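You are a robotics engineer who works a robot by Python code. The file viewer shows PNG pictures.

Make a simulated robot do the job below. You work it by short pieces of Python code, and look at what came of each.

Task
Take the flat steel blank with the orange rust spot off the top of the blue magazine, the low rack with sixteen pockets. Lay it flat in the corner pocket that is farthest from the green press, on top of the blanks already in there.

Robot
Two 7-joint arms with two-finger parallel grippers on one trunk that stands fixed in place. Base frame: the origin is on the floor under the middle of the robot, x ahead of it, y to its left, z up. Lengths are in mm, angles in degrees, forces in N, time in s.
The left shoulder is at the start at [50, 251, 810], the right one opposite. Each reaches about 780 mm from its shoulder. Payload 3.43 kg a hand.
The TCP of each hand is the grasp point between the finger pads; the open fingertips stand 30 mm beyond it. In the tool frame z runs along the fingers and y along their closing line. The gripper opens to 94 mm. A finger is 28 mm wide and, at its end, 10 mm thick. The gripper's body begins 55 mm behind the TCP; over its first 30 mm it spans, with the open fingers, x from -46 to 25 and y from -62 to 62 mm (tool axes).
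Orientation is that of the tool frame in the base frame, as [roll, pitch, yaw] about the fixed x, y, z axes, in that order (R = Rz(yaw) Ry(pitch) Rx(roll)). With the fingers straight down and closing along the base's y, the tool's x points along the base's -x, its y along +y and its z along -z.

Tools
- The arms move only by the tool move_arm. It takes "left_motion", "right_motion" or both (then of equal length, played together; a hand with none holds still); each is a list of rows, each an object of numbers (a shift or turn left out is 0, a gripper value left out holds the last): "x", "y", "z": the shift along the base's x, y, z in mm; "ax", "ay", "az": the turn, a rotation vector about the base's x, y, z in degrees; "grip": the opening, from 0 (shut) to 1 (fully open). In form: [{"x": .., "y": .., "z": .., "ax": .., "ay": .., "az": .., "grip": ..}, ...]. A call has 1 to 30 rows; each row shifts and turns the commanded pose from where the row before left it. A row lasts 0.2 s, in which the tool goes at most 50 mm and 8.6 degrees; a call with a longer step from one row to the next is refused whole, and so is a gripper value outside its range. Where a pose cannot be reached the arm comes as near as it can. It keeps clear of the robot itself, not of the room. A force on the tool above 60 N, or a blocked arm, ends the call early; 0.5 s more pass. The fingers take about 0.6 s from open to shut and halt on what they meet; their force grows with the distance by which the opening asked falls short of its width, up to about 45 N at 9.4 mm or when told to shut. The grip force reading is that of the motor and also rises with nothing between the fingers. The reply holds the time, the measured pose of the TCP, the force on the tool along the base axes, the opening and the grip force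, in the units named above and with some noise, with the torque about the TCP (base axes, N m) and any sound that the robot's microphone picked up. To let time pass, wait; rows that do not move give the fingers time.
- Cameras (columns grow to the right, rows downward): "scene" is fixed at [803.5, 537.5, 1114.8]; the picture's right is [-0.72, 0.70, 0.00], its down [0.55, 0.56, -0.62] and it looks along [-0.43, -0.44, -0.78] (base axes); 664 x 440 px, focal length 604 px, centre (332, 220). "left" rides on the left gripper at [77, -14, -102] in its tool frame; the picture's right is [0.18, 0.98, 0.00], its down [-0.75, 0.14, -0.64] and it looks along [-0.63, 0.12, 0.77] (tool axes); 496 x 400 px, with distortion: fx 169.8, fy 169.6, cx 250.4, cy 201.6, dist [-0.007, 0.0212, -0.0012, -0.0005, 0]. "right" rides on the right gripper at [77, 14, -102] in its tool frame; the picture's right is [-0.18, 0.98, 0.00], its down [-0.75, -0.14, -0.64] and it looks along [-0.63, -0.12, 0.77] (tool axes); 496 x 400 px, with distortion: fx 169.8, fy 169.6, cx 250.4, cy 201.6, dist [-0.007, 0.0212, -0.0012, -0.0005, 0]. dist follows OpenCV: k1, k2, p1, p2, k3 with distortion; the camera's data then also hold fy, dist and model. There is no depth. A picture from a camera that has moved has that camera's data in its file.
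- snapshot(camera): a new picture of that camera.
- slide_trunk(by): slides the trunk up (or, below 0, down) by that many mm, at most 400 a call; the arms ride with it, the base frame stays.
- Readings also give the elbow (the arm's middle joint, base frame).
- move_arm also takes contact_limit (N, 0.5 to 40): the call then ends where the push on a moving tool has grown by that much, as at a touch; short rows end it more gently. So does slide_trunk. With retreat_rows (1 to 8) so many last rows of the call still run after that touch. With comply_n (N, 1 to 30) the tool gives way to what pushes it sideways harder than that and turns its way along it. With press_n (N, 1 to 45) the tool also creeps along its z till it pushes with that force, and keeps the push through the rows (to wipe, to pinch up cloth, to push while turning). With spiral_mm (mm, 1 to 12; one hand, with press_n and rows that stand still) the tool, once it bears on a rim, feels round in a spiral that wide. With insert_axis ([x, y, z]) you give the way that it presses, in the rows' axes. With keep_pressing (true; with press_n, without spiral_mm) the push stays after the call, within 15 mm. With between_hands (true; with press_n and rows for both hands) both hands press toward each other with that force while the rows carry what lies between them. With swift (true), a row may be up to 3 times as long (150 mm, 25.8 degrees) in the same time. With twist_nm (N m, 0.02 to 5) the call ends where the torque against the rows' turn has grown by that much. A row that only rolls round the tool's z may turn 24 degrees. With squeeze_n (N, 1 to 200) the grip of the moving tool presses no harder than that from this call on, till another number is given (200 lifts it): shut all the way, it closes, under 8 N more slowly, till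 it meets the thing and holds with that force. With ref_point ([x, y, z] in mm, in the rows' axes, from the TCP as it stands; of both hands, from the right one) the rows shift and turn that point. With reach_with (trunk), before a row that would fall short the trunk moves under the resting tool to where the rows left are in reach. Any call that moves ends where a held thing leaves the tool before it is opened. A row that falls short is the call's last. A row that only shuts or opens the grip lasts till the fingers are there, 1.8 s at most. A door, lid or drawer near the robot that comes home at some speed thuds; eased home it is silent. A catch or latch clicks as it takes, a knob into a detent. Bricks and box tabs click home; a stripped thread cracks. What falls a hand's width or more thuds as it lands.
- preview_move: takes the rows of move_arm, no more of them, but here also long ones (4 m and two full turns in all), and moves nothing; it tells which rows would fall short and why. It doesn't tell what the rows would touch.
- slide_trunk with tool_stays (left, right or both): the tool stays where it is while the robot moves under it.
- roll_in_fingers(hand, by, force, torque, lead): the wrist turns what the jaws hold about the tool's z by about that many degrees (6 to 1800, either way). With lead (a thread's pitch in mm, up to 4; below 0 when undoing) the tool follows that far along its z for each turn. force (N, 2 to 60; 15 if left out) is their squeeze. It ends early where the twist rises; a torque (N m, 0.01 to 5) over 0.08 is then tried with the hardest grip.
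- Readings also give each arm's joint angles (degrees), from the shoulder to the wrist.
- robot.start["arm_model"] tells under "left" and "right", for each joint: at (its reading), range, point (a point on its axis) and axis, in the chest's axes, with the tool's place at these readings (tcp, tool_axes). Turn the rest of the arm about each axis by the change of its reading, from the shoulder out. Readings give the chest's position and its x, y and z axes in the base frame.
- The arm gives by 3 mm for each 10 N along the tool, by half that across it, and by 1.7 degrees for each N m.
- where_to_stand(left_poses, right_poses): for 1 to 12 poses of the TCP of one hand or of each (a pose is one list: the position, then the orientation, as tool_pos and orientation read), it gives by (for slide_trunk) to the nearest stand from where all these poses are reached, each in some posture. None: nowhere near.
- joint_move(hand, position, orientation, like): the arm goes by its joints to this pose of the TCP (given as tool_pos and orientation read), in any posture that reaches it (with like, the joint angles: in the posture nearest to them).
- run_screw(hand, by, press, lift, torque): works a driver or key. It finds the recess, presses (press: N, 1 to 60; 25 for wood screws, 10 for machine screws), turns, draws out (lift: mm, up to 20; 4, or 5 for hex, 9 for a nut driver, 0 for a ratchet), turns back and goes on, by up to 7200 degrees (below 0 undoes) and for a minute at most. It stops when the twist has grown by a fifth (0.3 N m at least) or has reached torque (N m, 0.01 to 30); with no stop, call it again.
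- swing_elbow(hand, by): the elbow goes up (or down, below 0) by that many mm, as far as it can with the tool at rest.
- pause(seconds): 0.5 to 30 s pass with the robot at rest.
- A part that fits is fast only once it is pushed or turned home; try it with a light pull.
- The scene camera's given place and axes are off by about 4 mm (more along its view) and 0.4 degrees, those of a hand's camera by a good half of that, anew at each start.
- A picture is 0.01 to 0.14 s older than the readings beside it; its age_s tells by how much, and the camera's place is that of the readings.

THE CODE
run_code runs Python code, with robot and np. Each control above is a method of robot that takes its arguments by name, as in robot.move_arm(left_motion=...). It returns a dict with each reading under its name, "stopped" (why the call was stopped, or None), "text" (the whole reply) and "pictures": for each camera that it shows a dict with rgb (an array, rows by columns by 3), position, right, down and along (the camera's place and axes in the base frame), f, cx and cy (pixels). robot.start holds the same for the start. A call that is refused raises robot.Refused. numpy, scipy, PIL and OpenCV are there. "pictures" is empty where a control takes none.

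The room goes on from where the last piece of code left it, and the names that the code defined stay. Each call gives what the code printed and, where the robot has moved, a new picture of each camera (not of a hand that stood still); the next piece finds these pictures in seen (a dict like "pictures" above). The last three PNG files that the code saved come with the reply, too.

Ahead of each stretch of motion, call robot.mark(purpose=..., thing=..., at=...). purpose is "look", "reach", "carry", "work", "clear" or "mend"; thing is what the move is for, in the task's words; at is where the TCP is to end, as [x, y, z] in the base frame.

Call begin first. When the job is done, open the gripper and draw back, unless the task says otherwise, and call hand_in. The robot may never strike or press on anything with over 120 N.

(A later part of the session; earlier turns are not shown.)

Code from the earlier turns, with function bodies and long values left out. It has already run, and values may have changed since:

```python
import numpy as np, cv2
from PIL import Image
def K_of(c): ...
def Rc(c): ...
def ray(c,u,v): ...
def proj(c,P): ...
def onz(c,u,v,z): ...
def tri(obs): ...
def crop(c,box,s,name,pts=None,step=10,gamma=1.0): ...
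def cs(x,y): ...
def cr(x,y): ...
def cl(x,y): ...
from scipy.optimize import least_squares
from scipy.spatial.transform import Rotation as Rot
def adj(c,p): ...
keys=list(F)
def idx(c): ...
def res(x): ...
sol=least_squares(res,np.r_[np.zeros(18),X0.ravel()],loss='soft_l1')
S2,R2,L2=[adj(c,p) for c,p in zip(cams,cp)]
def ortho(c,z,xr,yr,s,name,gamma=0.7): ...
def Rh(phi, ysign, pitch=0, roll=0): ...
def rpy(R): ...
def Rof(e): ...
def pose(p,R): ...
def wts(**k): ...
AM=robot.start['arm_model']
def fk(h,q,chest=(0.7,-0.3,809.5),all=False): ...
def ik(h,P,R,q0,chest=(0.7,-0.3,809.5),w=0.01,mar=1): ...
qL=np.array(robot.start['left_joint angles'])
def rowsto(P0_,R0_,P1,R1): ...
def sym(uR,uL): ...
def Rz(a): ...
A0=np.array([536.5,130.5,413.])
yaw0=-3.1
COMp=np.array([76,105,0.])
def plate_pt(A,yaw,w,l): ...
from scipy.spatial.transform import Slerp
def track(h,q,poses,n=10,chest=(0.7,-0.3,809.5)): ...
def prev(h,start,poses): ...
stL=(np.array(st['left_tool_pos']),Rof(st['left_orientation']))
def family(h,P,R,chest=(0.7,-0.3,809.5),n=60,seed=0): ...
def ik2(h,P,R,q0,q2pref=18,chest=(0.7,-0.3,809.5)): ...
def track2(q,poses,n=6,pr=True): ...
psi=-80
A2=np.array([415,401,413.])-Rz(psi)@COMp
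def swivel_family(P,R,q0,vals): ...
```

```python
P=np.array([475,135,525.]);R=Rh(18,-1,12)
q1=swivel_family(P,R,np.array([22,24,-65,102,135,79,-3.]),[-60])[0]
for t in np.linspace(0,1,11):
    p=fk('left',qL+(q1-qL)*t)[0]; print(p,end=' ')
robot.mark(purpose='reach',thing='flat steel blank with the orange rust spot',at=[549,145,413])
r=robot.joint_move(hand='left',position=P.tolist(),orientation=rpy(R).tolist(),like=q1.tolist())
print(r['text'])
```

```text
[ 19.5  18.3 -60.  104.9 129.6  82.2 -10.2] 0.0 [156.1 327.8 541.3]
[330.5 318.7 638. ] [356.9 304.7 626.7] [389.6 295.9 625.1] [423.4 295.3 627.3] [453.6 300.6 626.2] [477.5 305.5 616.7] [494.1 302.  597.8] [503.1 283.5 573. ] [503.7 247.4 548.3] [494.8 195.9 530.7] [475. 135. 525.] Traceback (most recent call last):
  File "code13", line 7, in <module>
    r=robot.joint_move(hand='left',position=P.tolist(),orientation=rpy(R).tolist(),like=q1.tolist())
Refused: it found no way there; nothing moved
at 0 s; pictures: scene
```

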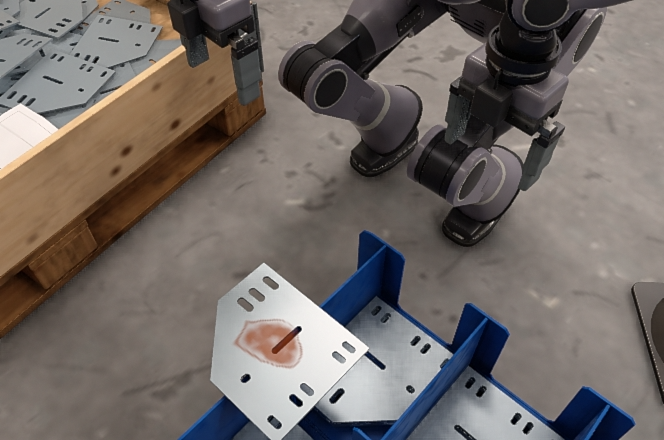

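```python
for P,R in [([475,135,525],Rh(18,-1,12)),([475,135,525],Rh(18,1,12)),([500,220,525],Rh(5,-1,10)),([500,300,525],Rh(-10,-1,10)),([546,145,413],Rh(20,-1)),([546,145,413],Rh(30,1)),([546,145,413],Rh(25,-1))]:
    print(P,wts(left_poses=[pose(P,R)]),prev('left',stL,[(P,R)])['text'])
for z in (413,500,560):
  for y in (140,220,300):
    print(z,y,[(phi,wts(left_poses=[pose([510,y,z],Rh(phi,-1))])[4:5]) for phi in range(-20,45,10)])
```

```text
[475, 135, 525] by: 200.0 left hand would fall short: row 1 (row 1: joint 1, 7 at its end (1 is at the shoulder); short by 116.0 mm and 56.0 degrees; the last pose is in reach with the trunk moved by 150.0 mm; with reach_with the robot looks for a place from which the rows are in reach)
[475, 135, 525] by: 0.0 left hand would fall short: row 1 (row 1: joint 1, 2 at its end (1 is at the shoulder); short by 141.0 mm and 55.0 degrees; another posture of the arm reaches the last pose; with reach_with the robot looks for a place from which the rows are in reach)
[500, 220, 525] by: 200.0 left hand would fall short: row 1 (row 1: joint 1, 7 at its end (1 is at the shoulder); short by 86.0 mm and 44.0 degrees; another posture of the arm reaches the last pose; with reach_with the robot looks for a place from which the rows are in reach)
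[500, 300, 525] by: 0.0 left hand would fall short: row 1 (row 1: joint 1 at its end (1 is at the shoulder); short by 30.0 mm and 16.0 degrees; another posture of the arm reaches the last pose; with reach_with the robot looks for a place from which the rows are in reach)
[546, 145, 413] by: None left hand would fall short: row 1 (row 1: joint 1, 7 at its end (1 is at the shoulder); short by 191.0 mm and 71.0 degrees; no clear posture reaches the last pose from here; it does with the tool turned by [-4.0, 10.0, 11.0] degrees about the base axes; with reach_with the robot looks for a place from which the rows are in reach)
[546, 145, 413] by: 0.0 left hand would fall short: row 1 (row 1: joint 1, 2 at its end (1 is at the shoulder); short by 233.0 mm and 68.0 degrees; another posture of the arm reaches the last pose; with reach_with the robot looks for a place from which the rows are in reach)
[546, 145, 413] by: 0.0 left hand would fall short: row 1 (row 1: joint 1, 7 at its end (1 is at the shoulder); short by 194.0 mm and 74.0 degrees; no clear posture reaches the last pose from here; it does with the tool turned by [-6.0, 14.0, 0.0] degrees about the base axes; with reach_with the robot looks for a place from which the rows are in reach)
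413 140 [(-20, '0'), (-10, '0'), (0, 'N'), (10, 'N'), (20, 'N'), (30, 'N'), (40, 'N')]
413 220 [(-20, '0'), (-10, '0'), (0, '0'), (10, 'N'), (20, 'N'), (30, 'N'), (40, 'N')]
413 300 [(-20, '0'), (-10, '0'), (0, '0'), (10, '0'), (20, '0'), (30, '0'), (40, 'N')]
500 140 [(-20, '0'), (-10, '1'), (0, 'N'), (10, 'N'), (20, '1'), (30, '0'), (40, '0')]
500 220 [(-20, '0'), (-10, '0'), (0, '1'), (10, 'N'), (20, 'N'), (30, '1'), (40, '0')]
500 300 [(-20, '0'), (-10, '0'), (0, '0'), (10, '1'), (20, '1'), (30, '0'), (40, '0')]
560 140 [(-20, '0'), (-10, '1'), (0, '2'), (10, '1'), (20, '1'), (30, '1'), (40, 'N')]
560 220 [(-20, '0'), (-10, '0'), (0, '1'), (10, '2'), (20, '1'), (30, '1'), (40, '1')]
560 300 [(-20, '0'), (-10, '0'), (0, '0'), (10, '0'), (20, '1'), (30, '1'), (40, '1')]
at 0 s; pictures: scene
```

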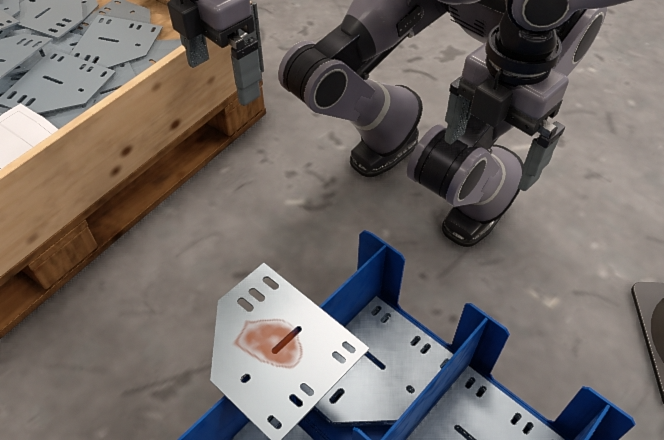

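```python
for q6 in (-90,-60,-30,30,45,60,75,90):
    o=[]
    for q5 in (-120,-60,0,60,120):
        q=np.array([60,30,0,15,q5,q6,0.]); p,R=fk('left',q)
        o.append(wts(left_poses=[pose(p,R)])[4:])
    print(q6,o)
for q in ([30,30,-30,70,100,60,10],[20,30,-30,90,100,50,10],[20,40,-30,90,100,30,10],[20,40,-30,90,20,40,10]):
    p,R=fk('left',np.array(q,float));print(q,p,wts(left_poses=[pose(p,R)]),prev('left',stL,[(p,R)])['text'])
```

```text
-90 ['None', 'None', 'None', 'None', 'None']
-60 ['None', 'None', 'None', 'None', 'None']
-30 ['None', 'None', 'None', 'None', 'None']
30 ['None', 'None', 'None', 'None', 'None']
45 ['None', 'None', 'None', 'None', 'None']
60 ['None', 'None', 'None', 'None', 'None']
75 ['None', 'None', 'None', 'None', 'None']
90 ['None', 'None', 'None', 'None', 'None']
[30, 30, -30, 70, 100, 60, 10] [609.1 452.2 633.8] by: 0.0 left hand would fall short: row 1 (row 1: joint 7 at its end (1 is at the shoulder); short by 21.0 mm and 10.0 degrees; another posture of the arm reaches the last pose; with reach_with the robot looks for a place from which the rows are in reach)
[20, 30, -30, 90, 100, 50, 10] [585.3 343.5 639.7] by: 0.0 left hand would fall short: row 1 (row 1: the arm would meet the robot's body; short by 31.0 mm and 16.0 degrees; another posture of the arm reaches the last pose; with reach_with the robot looks for a place from which the rows are in reach)
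[20, 40, -30, 90, 100, 30, 10] [600.9 346.7 631.2] by: 0.0 left hand would fall short: row 1 (row 1: joint 1, 7 at its end (1 is at the shoulder); short by 90.0 mm and 41.0 degrees; another posture of the arm reaches the last pose; with reach_with the robot looks for a place from which the rows are in reach)
[20, 40, -30, 90, 20, 40, 10] [534.5 235.2 689.8] by: 0.0 left hand would fall short: row 1 (row 1: joint 1, 2 at its end (1 is at the shoulder); short by 30.0 mm and 17.0 degrees; another posture of the arm reaches the last pose; with reach_with the robot looks for a place from which the rows are in reach)
at 0 s; pictures: scene
```

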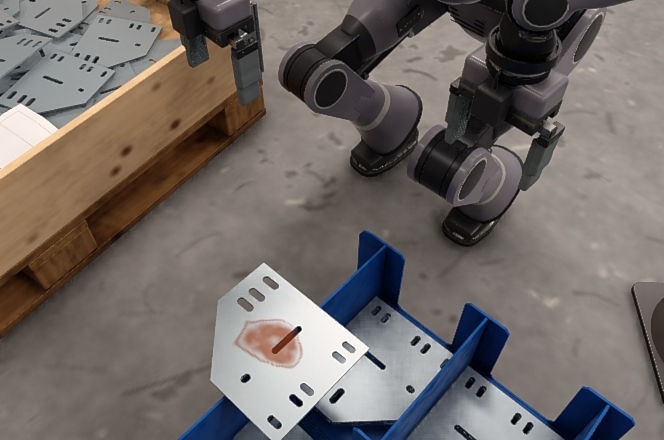

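```python
for q4 in (25,35,45):
    q=np.array([60,30,0,q4,0,-40,0.]); p,R=fk('left',q); print(q4,wts(left_poses=[pose(p,R)]))
for q6 in (-110,-90,-60,-30,30,45,60,75,90,110):
    o=[]
    for q5 in (-120,-60,0,60,120):
        q=np.array([60,30,0,42,q5,q6,0.]); p,R=fk('left',q)
        o.append(wts(left_poses=[pose(p,R)])[4:])
    print(q6,o)
```

```text
25 by: None
35 by: None
45 by: 0.0
-110 ['None', 'None', 'None', 'None', 'None']
-90 ['None', 'None', 'None', 'None', 'None']
-60 ['None', 'None', 'None', 'None', 'None']
-30 ['None', 'None', 'None', 'None', 'None']
30 ['None', 'None', 'None', 'None', 'None']
45 ['None', 'None', 'None', 'None', 'None']
60 ['None', 'None', 'None', 'None', 'None']
75 ['None', 'None', 'None', 'None', 'None']
90 ['None', 'None', 'None', 'None', 'None']
110 ['None', 'None', 'None', 'None', 'None']
at 0 s; pictures: scene
```

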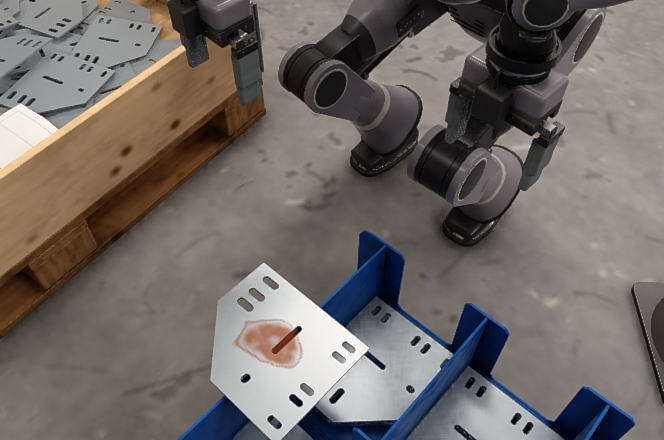

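```python
for q6 in (-110,-90,-60,-30,30,45,60,75,90,110):
    o=[]
    for q5 in (-120,-60,0,60,120):
        q=np.array([60,30,0,48,q5,q6,0.]); p,R=fk('left',q)
        o.append(wts(left_poses=[pose(p,R)])[4:])
    print(q6,o)
```

```text
-110 ['0.0', '0.0', '0.0', '0.0', '0.0']
-90 ['0.0', '0.0', '0.0', '0.0', '0.0']
-60 ['0.0', '0.0', '0.0', '0.0', '0.0']
-30 ['0.0', '0.0', '0.0', '0.0', '0.0']
30 ['0.0', '0.0', '0.0', '0.0', '0.0']
45 ['0.0', '0.0', '0.0', '0.0', '0.0']
60 ['0.0', '0.0', '0.0', '0.0', '0.0']
75 ['0.0', '0.0', '0.0', '0.0', '0.0']
90 ['0.0', '0.0', '0.0', '0.0', '0.0']
110 ['0.0', '0.0', '0.0', '0.0', '0.0']
at 0 s; pictures: scene
```

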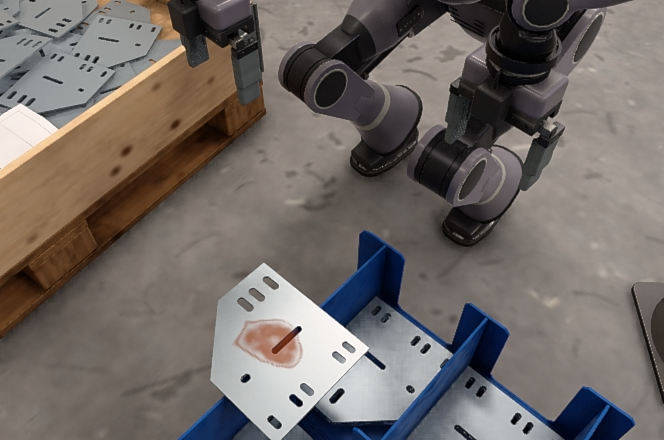

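```python
def fam(P,R,chest=(0.7,-0.3,809.5)):
    out=[]; q0=np.array([20,20,-30,70,90,60,0.])
    for v in np.arange(-140,141,20):
        def f(q):
            p,r=fk('left',q,chest); return np.r_[p-P,np.degrees(Rot.from_matrix(r@R.T).as_rotvec())*3,(q[2]-v)*.5]
        s=least_squares(f,q0 if out else np.array([50,20,-140,70,150,80,30.]),method='lm'); q0=s.x
        q=(s.x+180)%360-180
        if q[5]<0: q[4]+=180;q[5]*=-1;q[6]+=180; q=(q+180)%360-180
        if np.linalg.norm(s.fun)<1: out.append(q)
    return np.array(out)
for P,phi,ys in (([510,220,413],0,-1),([510,220,413],10,-1),([510,300,413],10,-1),([510,300,500],10,-1),([510,300,500],0,-1),([510,140,500],30,-1),([510,140,413],-10,-1)):
    print(P,phi,ys,wts(left_poses=[pose(P,Rh(phi,ys))])); print(np.round(fam(np.array(P,float),Rh(phi,ys))[:10]).astype(int))
```

```text
[510, 220, 413] 0 -1 by: 0.0
[[  63   23 -140   78  146   88   60]
 [  52   30 -120   78  132   80   51]
 [  40   34 -100   78  120   71   44]
 [  28   34  -80   78  110   61   39]
 [  16   30  -60   78   98   50   36]
 [   6   23  -40   78   83   38   36]
 [  -2   11  -20   78   58   24   45]
 [  -4   -5    0   78   -1   16   86]
 [  -2  -20   20   78  -58   24  126]
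 [   6  -31   40   78  -82   37  135]]
[510, 220, 413] 10 -1 by: None
[[  62   18 -140   76  158   94   59]
 [  52   26 -120   76  142   88   48]
 [  41   29 -100   76  129   79   39]
 [  28   29  -80   76  117   70   33]
 [  17   26  -60   76  104   60   29]
 [   6   18  -40   76   90   47   27]
 [  -1    5  -20   76   68   33   31]
 [  -3  -10    0   76   27   21   55]
 [  -1  -24   20   76  -32   21   97]
 [   6  -35   40   76  -65   31  117]]
[510, 300, 413] 10 -1 by: 0.0
[[  63   29 -140   78  150   89   63]
 [  52   36 -120   78  137   82   54]
 [  41   40 -100   78  126   75   47]
 [  28   40  -80   78  115   66   41]
 [  16   36  -60   78  105   56   37]
 [   6   29  -40   78   92   45   35]
 [  -1   17  -20   78   73   31   38]
 [  -4    2    0   78   34   19   60]
 [  -1  -13   20   78  -35   19  111]
 [   6  -25   40   78  -71   30  132]]
[510, 300, 500] 10 -1 by: 100.0
[[  76   39 -140   99  150   91   53]
 [  63   47 -120   99  140   83   43]
 [  49   50 -100   99  132   76   35]
 [  34   50  -80   99  126   68   29]
 [  19   47  -60   99  120   59   22]
 [   6   39  -40   99  114   48   15]
 [  -3   24  -20   99  106   32    6]
 [  -7    3    0   99  102   11   -9]
 [  -3  -18   20   99 -102   12  176]
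 [   6  -33   40   99 -105   29  164]]
[510, 300, 500] 0 -1 by: 0.0
[[  76   44 -140   98  137   82   56]
 [  63   51 -120   98  129   73   47]
 [  48   55 -100   98  123   65   41]
 [  34   55  -80   98  118   58   36]
 [  19   51  -60   98  114   49   31]
 [   6   44  -40   98  108   38   25]
 [  -4   31  -20   98  102   22   17]
 [  -8   10    0   98  123    2  -23]
 [  -4  -11   20   98 -101   21 -178]
 [   6  -27   40   98 -109   40  172]]
[510, 140, 500] 30 -1 by: 0.0
[[  76   -2 -140   80 -163  110   55]
 [  64    8 -120   80  172  112   38]
 [  51   13 -100   80  150  107   23]
 [  37   13  -80   80  131   98   12]
 [  23    8  -60   80  114   85    4]
 [  11   -2  -40   80   95   70    0]
 [   2  -17  -20   80   74   52    2]
 [  -1  -34    0   80   43   37   16]
 [   2  -48   20   80    5   31   40]
 [  11  -57   40   80  -26   33   61]]
[510, 140, 413] -10 -1 by: 0.0
[[  62   16 -140   76  143   84   58]
 [  52   24 -120   76  128   75   49]
 [  41   27 -100   76  116   65   42]
 [  28   27  -80   76  104   54   38]
 [  17   24  -60   76   91   43   36]
 [   7   16  -40   76   72   30   39]
 [  -1    3  -20   76   33   18   61]
 [  -3  -12    0   76  -35   19  111]
 [  -1  -26   20   76  -73   31  133]
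 [   7  -36   40   76  -91   43  135]]
at 0 s; pictures: scene
```

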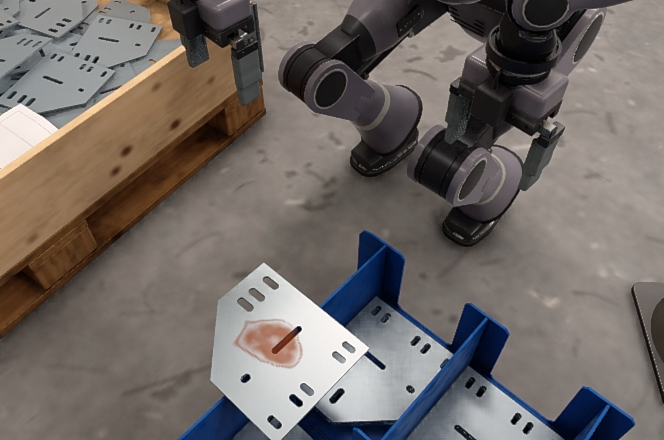

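```python
def jpath(qa,qb,n): return [fk('left',qa+(qb-qa)*t) for t in np.linspace(0,1,n+1)[1:]]
pre=(np.array([500,128,413.]),Rh(20,-1)); g1=(np.array([549,144,413.]),Rh(20,-1))
for qb in (q1,np.array([35,27,-80,102,144,87,6.]),np.array([50,30,-100,102,150,92,20.])):
    r=prev('left',stL,jpath(qL,qb,20)+[pre,g1]); print(r['text'])
qa=swivel_family(np.array([475,135,525.]),Rh(25,1,12),np.array([22,24,-65,102,-45,-79,-3.]),[-60,-80,-100])
for qb in qa:
    pts=jpath(qL,qb,20); print([p.round().tolist() for p,_ in pts[::3]])
    r=prev('left',stL,pts+[(np.array([500,118,413.]),Rh(30,1)),(np.array([549,144,413.]),Rh(30,1))]); print(r['text'])
```

```text
left hand would fall short: row 19, 21, 22 (row 19: the arm would meet the robot's body; short by 20.0 mm and 2.0 degrees; the last pose is in reach with the trunk moved by 50.0 mm; with reach_with the robot looks for a place from which the rows are in reach)
left hand would fall short: row 21, 22 (row 21: the arm would meet the robot's body; short by 19.0 mm and 3.0 degrees; the last pose is in reach with the trunk moved by 50.0 mm; with reach_with the robot looks for a place from which the rows are in reach)
left hand would fall short: row 21, 22 (row 21: the arm would meet the robot's body; short by 23.0 mm and 3.0 degrees; the last pose is in reach with the trunk moved by 50.0 mm; with reach_with the robot looks for a place from which the rows are in reach)
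[ 20.6  13.9 -60.  100.8 -52.7 -88.7  -9.2] 0.0 [163.2 305.6 538.7]
[  37.6   19.9  -80.   100.8  -37.2 -101.3    3.5] 0.0 [228.3 333.6 584.6]
[  54.9   19.9 -100.   100.8  -19.6 -109.4   18.7] 0.0 [283.1 333.6 641.8]
[[343.0, 351.0, 629.0], [361.0, 435.0, 587.0], [364.0, 480.0, 527.0], [374.0, 472.0, 466.0], [402.0, 414.0, 427.0], [442.0, 312.0, 431.0], [473.0, 182.0, 492.0]]
left hand would fall short: row 21 (row 21: the arm would meet the robot's body; short by 38.0 mm and 4.0 degrees; another posture of the arm reaches the last pose; with reach_with the robot looks for a place from which the rows are in reach)
[[339.0, 354.0, 629.0], [346.0, 439.0, 585.0], [343.0, 478.0, 523.0], [354.0, 463.0, 462.0], [388.0, 402.0, 427.0], [437.0, 304.0, 435.0], [472.0, 179.0, 495.0]]
left hand would fall short: row 12, 13, 14, 15, 16, 17, 18, 19, 20, 21, 22 (row 12: joint 1, 2 at its end (1 is at the shoulder); short by 24.0 mm and 5.0 degrees; another posture of the arm reaches the last pose; with reach_with the robot looks for a place from which the rows are in reach)
[[336.0, 355.0, 629.0], [331.0, 436.0, 581.0], [323.0, 463.0, 514.0], [334.0, 435.0, 452.0], [373.0, 369.0, 421.0], [426.0, 279.0, 436.0], [469.0, 172.0, 497.0]]
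left hand would fall short: row 12, 13, 14, 15, 16, 17, 18, 19, 20, 21, 22 (row 12: joint 1, 2 at its end (1 is at the shoulder); short by 30.0 mm and 6.0 degrees; another posture of the arm reaches the last pose; with reach_with the robot looks for a place from which the rows are in reach)
at 0 s; pictures: scene
```

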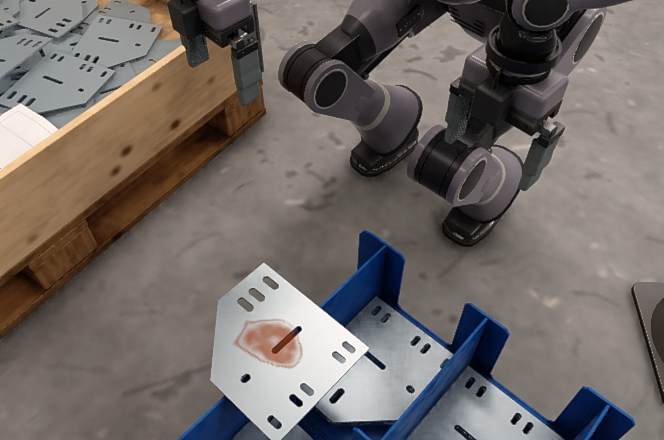

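```python
def short(t): return t.split('; with reach_with')[0].replace('left hand would fall short: ','')[:170]
qb=np.array([50,30,-100,102,150,92,20.])
lead=jpath(qL,qb,10)
for p,R in lead: print(p,rpy(R),R[:,2].round(2).tolist())
for h in (10,15,20,25,30):
  for gy in (144,):
    g=np.array([549,gy,413.]);R=Rh(h,-1);z=R[:,2]
    r=prev('left',stL,lead[:9]+[(g-55*z+[0,0,60],R),(g-50*z+[0,0,20],R),(g-45*z,R),(g-30*z,R),(g-15*z,R),(g,R)]);print(h,gy,short(r['text']))
```

```text
[354.5 308.6 626.3] [-160.2    4.8 -168.4] [0.15, -0.32, -0.94]
[387.6 302.2 623. ] [-140.6    7.1 -154.8] [0.36, -0.53, -0.77]
[423.2 302.6 621.1] [-123.     5.6 -140.4] [0.58, -0.61, -0.54]
[455.9 305.8 612.6] [-109.4    0.6 -126.8] [0.76, -0.56, -0.33]
[482.3 304.1 593.5] [-101.    -6.2 -114.6] [0.88, -0.43, -0.19]
[500.6 290.3 565.5] [ -98.   -12.4 -103.8] [0.95, -0.27, -0.14]
[509.5 262.8 534.8] [-99.1 -15.7 -94.3] [0.98, -0.12, -0.15]
[508.3 226.3 508.8] [-101.7  -14.7  -86.4] [0.98, 0.01, -0.2]
[498.6 189.8 493.4] [-103.1   -9.2  -80.7] [0.97, 0.12, -0.22]
[484.2 161.8 492.4] [-101.    -0.3  -76.5] [0.95, 0.23, -0.19]
10 144 row 11, 12, 13, 14, 15 (row 11: the arm would meet the robot's body; short by 8.0 mm and 0.0 degrees; no clear posture reaches the last pose from here; it does with the t
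15 144 row 11, 12, 13, 14, 15 (row 11: the arm would meet the robot's body; short by 8.0 mm and 0.0 degrees; no clear posture reaches the last pose from here; it does with the t
20 144 row 11, 12, 13, 14, 15 (row 11: the arm would meet the robot's body; short by 8.0 mm and 0.0 degrees; the last pose is in reach with the trunk moved by 50.0 mm
25 144 row 11, 12, 13, 14 (row 11: the arm would meet the robot's body; short by 9.0 mm and 0.0 degrees; no clear posture reaches the last pose from here; it does with the tool 
30 144 row 10, 12, 13 (row 10: the arm would meet the robot's body; short by 5.0 mm and 2.0 degrees; no clear posture reaches the last pose from here; it does with the tool turn
at 0 s; pictures: scene
```

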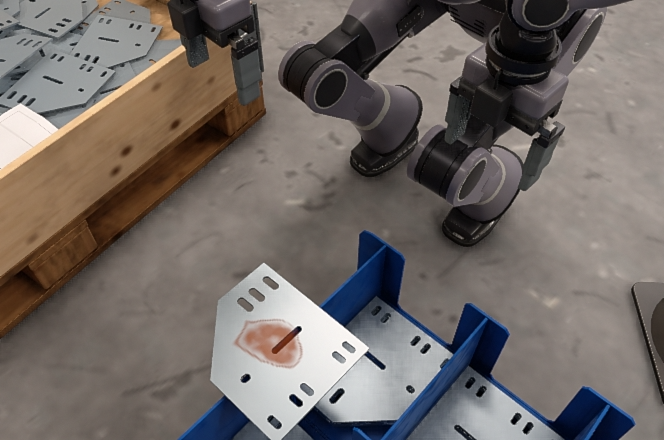

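```python
def tipose(tip,R): return (np.array(tip,float)-30*R[:,2],R)
H1=28
gtip=plate_pt(A0,yaw0,38,30); zh=Rh(H1,-1)[:,2]
def approach(H1=28,pp=15):
    zh=Rh(H1,-1)[:,2]
    return [(np.array([492,185,497.]),Rh(10,-1,15)),tipose(gtip-72*zh+[0,8,40],Rh(22,-1,pp)),tipose(gtip-70*zh,Rh(H1,-1,pp)),tipose(gtip-35*zh,Rh(H1,-1,pp/2)),tipose(gtip,Rh(H1,-1))]
def rest(psi,H1=28,obl=0):
    A2=np.array([415,401,413.])-Rz(psi)@COMp; h=psi+H1-yaw0
    t1=plate_pt(A2,psi,38,30); t2=plate_pt(A2,psi,68,30)
    return [tipose(gtip+[-10,10,70],Rh(H1-3,-1)),(np.array([490,260,500.]),Rh(0,-1)),(np.array([400,390,495.]),Rh(-28,-1)),tipose(t1+[0,0,50],Rh(h,-1)),tipose(t1,Rh(h,-1)),
      tipose((t1+t2)/2,Rh((h+psi+90-obl)/2,-1)),tipose(t2,Rh(psi+90-obl,-1)),tipose(t2+[10,-5,30],Rh(psi+88-obl,-1)),(np.array([402,331,440.]),Rh(-3-obl,-1)),(np.array([402,331,308.]),Rh(-3-obl,-1,4)),(np.array([355,334,308.]),Rh(-3-obl,-1,4)),(np.array([340,345,400.]),Rh(-5-obl,-1,15))]
for pp in (10,15,20):
    r=prev('left',stL,lead[:8]+approach(28,pp));print(pp,short(r['text']))
for psi in (-70,-78,-85):
    r=prev('left',stL,lead[:8]+approach(28,15)+rest(psi));print(psi,short(r['text']))
```

```text
10 row 11 (row 11: the arm would meet the robot's body; short by 9.0 mm and 1.0 degrees; no clear posture reaches the last pose from here; it does with the tool turned by [-
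15 every row is in reach
20 every row is in reach
-70 row 20, 21 (row 20: the arm would meet the robot's body; short by 6.0 mm and 7.0 degrees; another posture of the arm reaches the last pose
-78 every row is in reach
-85 every row is in reach
at 0 s; pictures: scene
```

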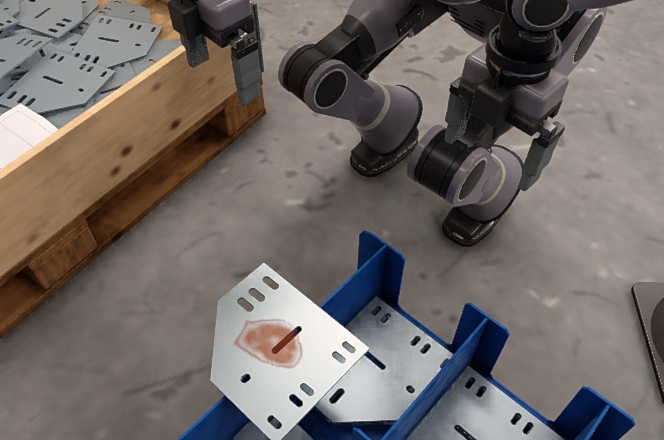

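```python
from scipy.interpolate import PchipInterpolator
from scipy.spatial.transform import RotationSpline
def path_rows(start,poses,n,grip=None,ease=0.2):
    ps=np.array([start[0]]+[p for p,_ in poses],float); Rs=Rot.from_matrix([start[1]]+[R for _,R in poses])
    d=np.maximum(np.linalg.norm(np.diff(ps,axis=0),axis=1)/50,np.degrees((Rs[1:]*Rs[:-1].inv()).magnitude())/8.6)+1e-6
    s=np.r_[0,np.cumsum(d)]
    fp=PchipInterpolator(s,ps); fr=RotationSpline(s,Rs) if len(s)>2 else Slerp(s,Rs)
    t=(np.arange(n)+.5)/n; v=np.minimum(1,np.minimum(t,1-t)/ease+0.15) if ease>0 else np.ones(n); u=np.cumsum(v)/v.sum()*s[-1]; u[-1]=s[-1]
    rows=[];out=[];p0,R0=start
    for i,x in enumerate(u):
        p,R=fp(x),fr(x).as_matrix(); row={k:round(float(a),3) for k,a in rowsto(np.array(p0,float),R0,p,R).items()}
        if grip is not None: row['grip']=float(grip[i]) if hasattr(grip,'__len__') else float(grip)
        rows.append(row);out.append((p,R));p0,R0=p,R
    print('max step',round(max(np.linalg.norm([r['x'],r['y'],r['z']]) for r in rows),1),round(max(np.linalg.norm([r['ax'],r['ay'],r['az']]) for r in rows),1))
    return rows,out
def cur(r): return (np.array(r['left_tool_pos'],float),Rof(r['left_orientation']))
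ap=approach(28,17)
rows,out=path_rows(stL,lead[:8]+ap[:3],28,grip=np.r_[np.ones(8),np.linspace(1,.5,14),np.full(6,.5)],ease=.15)
print([p.round().tolist() for p,_ in out[::2]])
pv=robot.preview_move(left_motion=rows);print(pv['text'])
if 'every row' in pv['text']:
    robot.mark(purpose='reach',thing='flat steel blank with the orange rust spot',at=[549,144,413])
    r=robot.move_arm(left_motion=rows);print(r['text']);cmd=out[-1];print(cmd[0],rpy(cmd[1]))
```

```text
max step 44.0 7.5
[[332.0, 317.0, 636.0], [340.0, 313.0, 631.0], [356.0, 308.0, 626.0], [375.0, 303.0, 624.0], [396.0, 302.0, 623.0], [419.0, 302.0, 621.0], [442.0, 305.0, 617.0], [464.0, 306.0, 608.0], [486.0, 303.0, 590.0], [504.0, 285.0, 559.0], [509.0, 233.0, 512.0], [496.0, 197.0, 501.0], [487.0, 134.0, 474.0], [488.0, 113.0, 434.0]]
left hand would fall short: row 14, 15, 16, 17, 18, 19, 20, 24, 25, 26, 27 (row 14: joint 1, 5 at its end (1 is at the shoulder); short by 7.0 mm and 4.0 degrees; another posture of the arm reaches the last pose; with reach_with the robot looks for a place from which the rows are in reach)
at 0 s; pictures: scene
```

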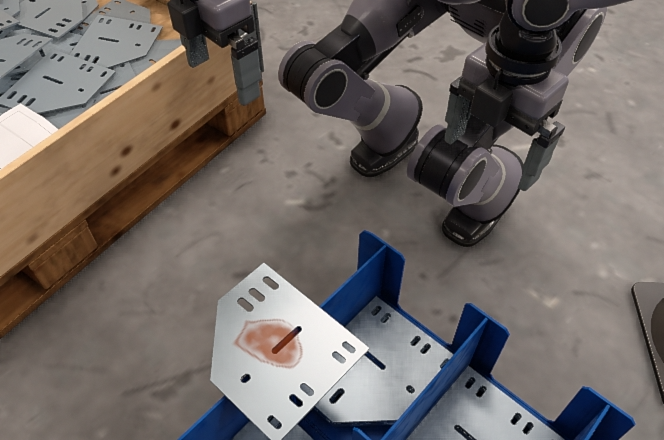

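```python
def jac(q):
    m=AM['left']; R=np.eye(3); t=np.zeros(3); ax=[];pt=[]
    for i in range(7):
        p=np.array(m['point'][i]); a=np.array(m['axis'][i]); a=a/np.linalg.norm(a)
        ax.append(R@a);pt.append(R@p+t)
        Ri=Rot.from_rotvec(a*np.radians(q[i]-m['at'][i])).as_matrix(); t=R@(p-Ri@p)+t; R=R@Ri
    P=R@np.array(m['tcp'])+t; Rt=R@np.array(m['tool_axes']).T
    J=np.array([np.r_[np.cross(a,P-p)/1000,a*.3] for a,p in zip(ax,pt)]).T
    return P+[0.7,-0.3,809.5],Rt,J
def emu(q,out,pr=True):
    q=q.copy();Q=[]
    for p,R in out:
        for it in range(8):
            P,Rt,J=jac(q); e=np.r_[(p-P)/1000,.3*Rot.from_matrix(R@Rt.T).as_rotvec()]
            q=q+np.degrees(J.T@np.linalg.solve(J@J.T+1e-5*np.eye(6),e*(0.5 if it<4 else 1)))
        Q.append(q.copy())
        if pr: print(p,q,fk('left',q,all=True)[2][3])
    return np.array(Q)
_=emu(qL,out)
```

```text
[331.5 316.9 636.1] [-30.1 116.3  24.6 129.  103.8 -68.4  49.6] [136.2 514.  920.8]
[334.8 315.3 634. ] [-29.9 114.   24.3 128.6 103.8 -67.   49.5] [130.5 519.4 911.7]
[340.  313.2 631.2] [-29.7 110.6  23.8 128.  103.8 -64.9  49.3] [122.2 526.6 898. ]
[347.4 310.6 628.1] [-29.5 106.2  23.3 127.1 103.9 -62.2  48.9] [111.4 534.3 879.5]
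[355.6 308.3 626.1] [-29.4 101.9  22.9 126.2 104.1 -59.2  48.6] [100.7 540.4 860.6]
[364.7 305.8 624.9] [-29.7  98.   22.7 125.4 104.3 -55.8  48.4] [ 91.1 544.4 843.1]
[374.7 303.5 624. ] [-30.3  94.7  22.5 124.6 104.6 -51.5  48.3] [ 82.8 546.8 827.8]
[385.2 302.3 623.2] [-31.1  91.8  22.1 123.8 105.  -46.7  48. ] [ 75.3 548.  814.5]
[396.  302.2 622.6] [-31.9  89.5  21.4 122.9 106.1 -41.2  47.4] [ 69.  548.5 803.6]
[407.3 302.3 622.1] [-32.8  88.4  20.  122.  108.1 -34.5  46.5] [ 65.6 548.5 797.9]
[418.7 302.5 621.4] [-33.7  88.6  17.8 121.2 111.9 -26.4  44.5] [ 65.8 548.5 797.8]
[430.2 303.  620.1] [-35.2  90.6  14.9 120.4 121.2 -16.6  38. ] [ 71.4 548.3 805.2]
[441.7 304.6 617.4] [-50.7  92.8  26.  119.4 148.   -7.7  14.1] [ 80.2 547.6 810.4]
[453.1 305.8 613.6] [-103.5   93.    76.7  118.4  206.8   -3.9  -43.4] [ 83.8 547.  796.8]
[464.3 305.7 608.3] [-142.5   95.8  114.4  117.5  272.1   -6.2 -108.1] [ 86.5 545.1 776.4]
[475.2 304.9 600.2] [-144.    99.   113.5  116.3  290.4  -13.1 -124.7] [ 95.3 541.8 761.7]
[485.5 303.3 589.9] [-144.3  102.8  111.6  115.1  298.1  -20.6 -130.6] [105.6 537.  745.6]
[495.4 296.6 575.9] [-144.8  107.7  110.   113.7  304.5  -28.4 -135.6] [118.8 528.6 724.8]
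[503.5 285.5 558.6] [-145.4  113.6  108.7  112.1  310.   -36.6 -140.1] [133.4 516.  700.8]
[509.4 265.1 536.9] [-146.   121.2  107.4  110.2  315.4  -45.9 -145.7] [151.1 495.4 671.5]
[508.7 232.8 512.1] [-146.7  130.8  106.   107.8  319.8  -57.2 -152.7] [170.1 463.5 637.8]
[504.5 211.9 504.2] [-146.1  136.4  104.7  107.2  323.1  -65.5 -161.4] [182.7 442.  622.4]
[496.  197.1 500.7] [-145.4  140.1  102.9  107.4  324.9  -72.4 -170.2] [191.3 426.8 614. ]
[490.3 173.3 492.8] [-145.4  147.   102.1  104.6  325.4  -80.4 -175.4] [201.9 396.4 597.5]
[486.5 133.8 473.8] [-146.7  158.7  102.3   95.5  323.8  -88.3 -174.7] [210.6 340.6 574.3]
[486.1 118.2 453.6] [-147.7  165.4  102.6   87.   322.4  -91.  -171.5] [211.  307.2 564.3]
[487.7 113.  433.7] [-148.4  169.2  102.6   79.8  321.4  -91.  -168.3] [209.7 287.2 559.8]
[488.9 112.1 421.8] [-148.7  171.2  102.7   75.5  321.   -90.7 -166.3] [208.9 277.  558. ]
at 0 s; pictures: none, as the robot has not moved
```

```python
P=np.array([495,225,545.]);R=Rh(6,-1,12)
q1=swivel_family(P,R,np.array([35,40,-80,102,135,79,10.]),[-85])[0]
for t in np.linspace(0,1,11):
    p=fk('left',qL+(q1-qL)*t)[0]; print(p,end=' ')
print();ap=approach(28,17)
rows,out=path_rows((P,R),[(np.array([490,165,490.]),Rh(16,-1,15))]+ap[1:],12); _=emu(q1,out)
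robot.mark(purpose='reach',thing='flat steel blank with the orange rust spot',at=[549,144,413])
try:
    r=robot.joint_move(hand='left',position=P.tolist(),orientation=rpy(R).tolist(),like=q1.tolist())
    print(r['text']); cmd=(P,R)
except robot.Refused as e: print('refused',e)
```

```text
[ 44.9  48.8 -85.  115.5 149.2  74.   10.1] 0.0 [200.9 461.6 661.1]
[330.5 318.7 638. ] [346.9 304.5 629.7] [371.9 292.1 630.4] [401.2 285.5 636.3] [430.7 285.3 641.5] [457.2 288.  640.4] [478.8 288.6 630.3] [494.1 282.3 611.7] [502.1 267.7 588.2] [502.2 246.8 564.4] [495. 225. 545.] 
max step 31.5 5.1
[494.5 218.5 537.9] [ 44.3  46.6 -85.1 114.2 149.   75.9  10. ] [204.8 453.2 653.8]
[493.3 203.9 523.2] [ 43.   41.7 -85.3 111.  148.8  79.9   9.9] [212.5 434.  638.5]
[491.7 184.1 505.4] [ 41.5  35.4 -85.3 106.4 148.5  84.4  10. ] [220.4 407.1 620.5]
[489.9 163.5 488.9] [ 40.3  29.3 -85.2 101.3 148.3  88.1  10.3] [226.  379.1 605.1]
[487.2 138.2 475.3] [ 39.2  22.7 -85.1  95.8 148.3  91.4  10.6] [230.4 347.3 591.9]
[485.9 120.6 459. ] [ 38.   16.9 -84.5  89.2 148.4  93.7  12. ] [231.2 318.1 581.7]
[487.6 113.  428.5] [ 36.3  11.1 -84.2  78.8 147.7  93.5  16.2] [227.4 288.8 572.2]
[494.8 114.7 419.9] [ 36.2   8.5 -84.5  72.5 145.8  93.1  19.1] [227.8 275.3 570.7]
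[514.  125.3 418. ] [ 37.4   7.7 -86.   65.9 142.5  90.4  22.7] [232.5 270.7 573.9]
[530.8 134.3 415.7] [ 38.3   5.9 -87.4  58.3 139.1  88.2  27. ] [236.3 261.5 576.2]
[543.6 141.2 413.9] [ 39.    3.8 -88.3  51.2 137.   86.5  30.7] [239.  250.4 578.1]
[549.6 144.3 413. ] [ 39.3   2.5 -88.7  47.4 136.   85.6  32.7] [240.  244.  579.1]
t: 3.6
left_tool_pos: [495.3, 225.6, 545.0]
left_orientation: [-101.7, -0.1, -84.0]
left_contact_force: [0.1, 0.1, 0.5]
left_moment: [0.01, 0.03, -0.03]
left_opening: 93.9
left_grip_force: 0.1
left_joint angles: [40.9, 48.3, -80.6, 115.1, 147.7, 72.3, 8.4]
left_elbow: [191.8, 460.5, 650.4]
right_tool_pos: [470.2, -0.2, 649.1]
right_orientation: [179.9, -0.1, 179.8]
right_contact_force: [0.9, -0.4, 0.3]
right_moment: [0.01, 0.0, -0.02]
right_opening: 93.9
right_grip_force: 0.0
right_joint angles: [80.0, 3.5, -69.7, 74.9, -105.4, 105.9, -112.5]
right_elbow: [344.8, -248.8, 766.5]
trunk travel left (down, up): [-25.0, 407.0]
chest position: [-0.0, -1.3, 809.9]
chest axes: [[1.0, 0.0, 0.0], [0.0, 1.0, 0.0], [0.0, 0.0, 1.0]]
at 4 s; pictures: scene, left
```

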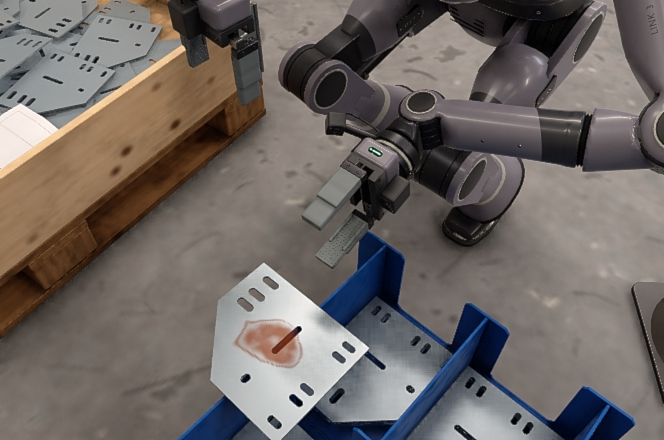

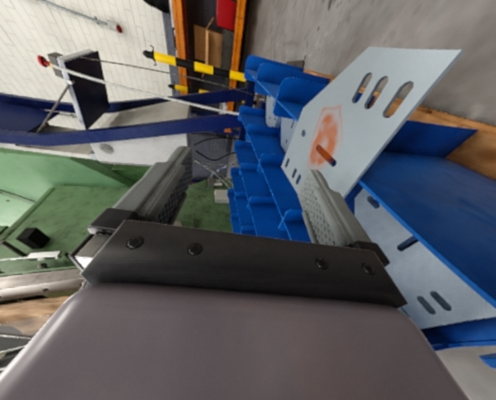

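```python
S1,L1=seen['scene'],seen['left']; print({k:v for k,v in L1.items() if k!='rgb'})
for uv in ((30,170),(100,200),(210,200),(30,260),(210,225)):
    o,d=ray(L1,*uv); print(uv,'heading',round(np.degrees(np.arctan2(d[1],d[0]))),'elev',round(np.degrees(np.arcsin(d[2]))))
Xk=dict(zip(keys,sol.x[18:].reshape(-1,3)))
crop(L1,(270,30,480,330),6,'a.png',pts=proj(L1,np.array(list(Xk.values()))))
p,R=cur(r)
tips=[p+R@np.array([sx*14,sy*47,30]) for sx in(-1,1) for sy in (-1,1)]
crop(S1,(280,80,460,290),8,'b.png',pts=proj(S2,tips))
im=Image.fromarray(L1['rgb']).rotate(-90,expand=True);im.resize((1200,1488),Image.LANCZOS).save('c.png')
```

```text
{'position': array([406. , 137.9, 578.9]), 'right': array([-0.2, -0.2, -1. ]), 'down': array([-0.7,  0.7, -0. ]), 'along': array([ 0.7,  0.7, -0.3]), 'f': 169.8, 'cx': 250.4, 'cy': 201.6, 'fy': 169.6, 'dist': array([-0.,  0., -0., -0.,  0.]), 'model': 'radial', 'age_s': 0.038}
(30, 170) heading 40 elev 35
(100, 200) heading 47 elev 25
(210, 200) heading 46 elev -2
(30, 260) heading 62 elev 34
(210, 225) heading 55 elev -2
at 4 s; pictures: a.png, b.png, c.png
```

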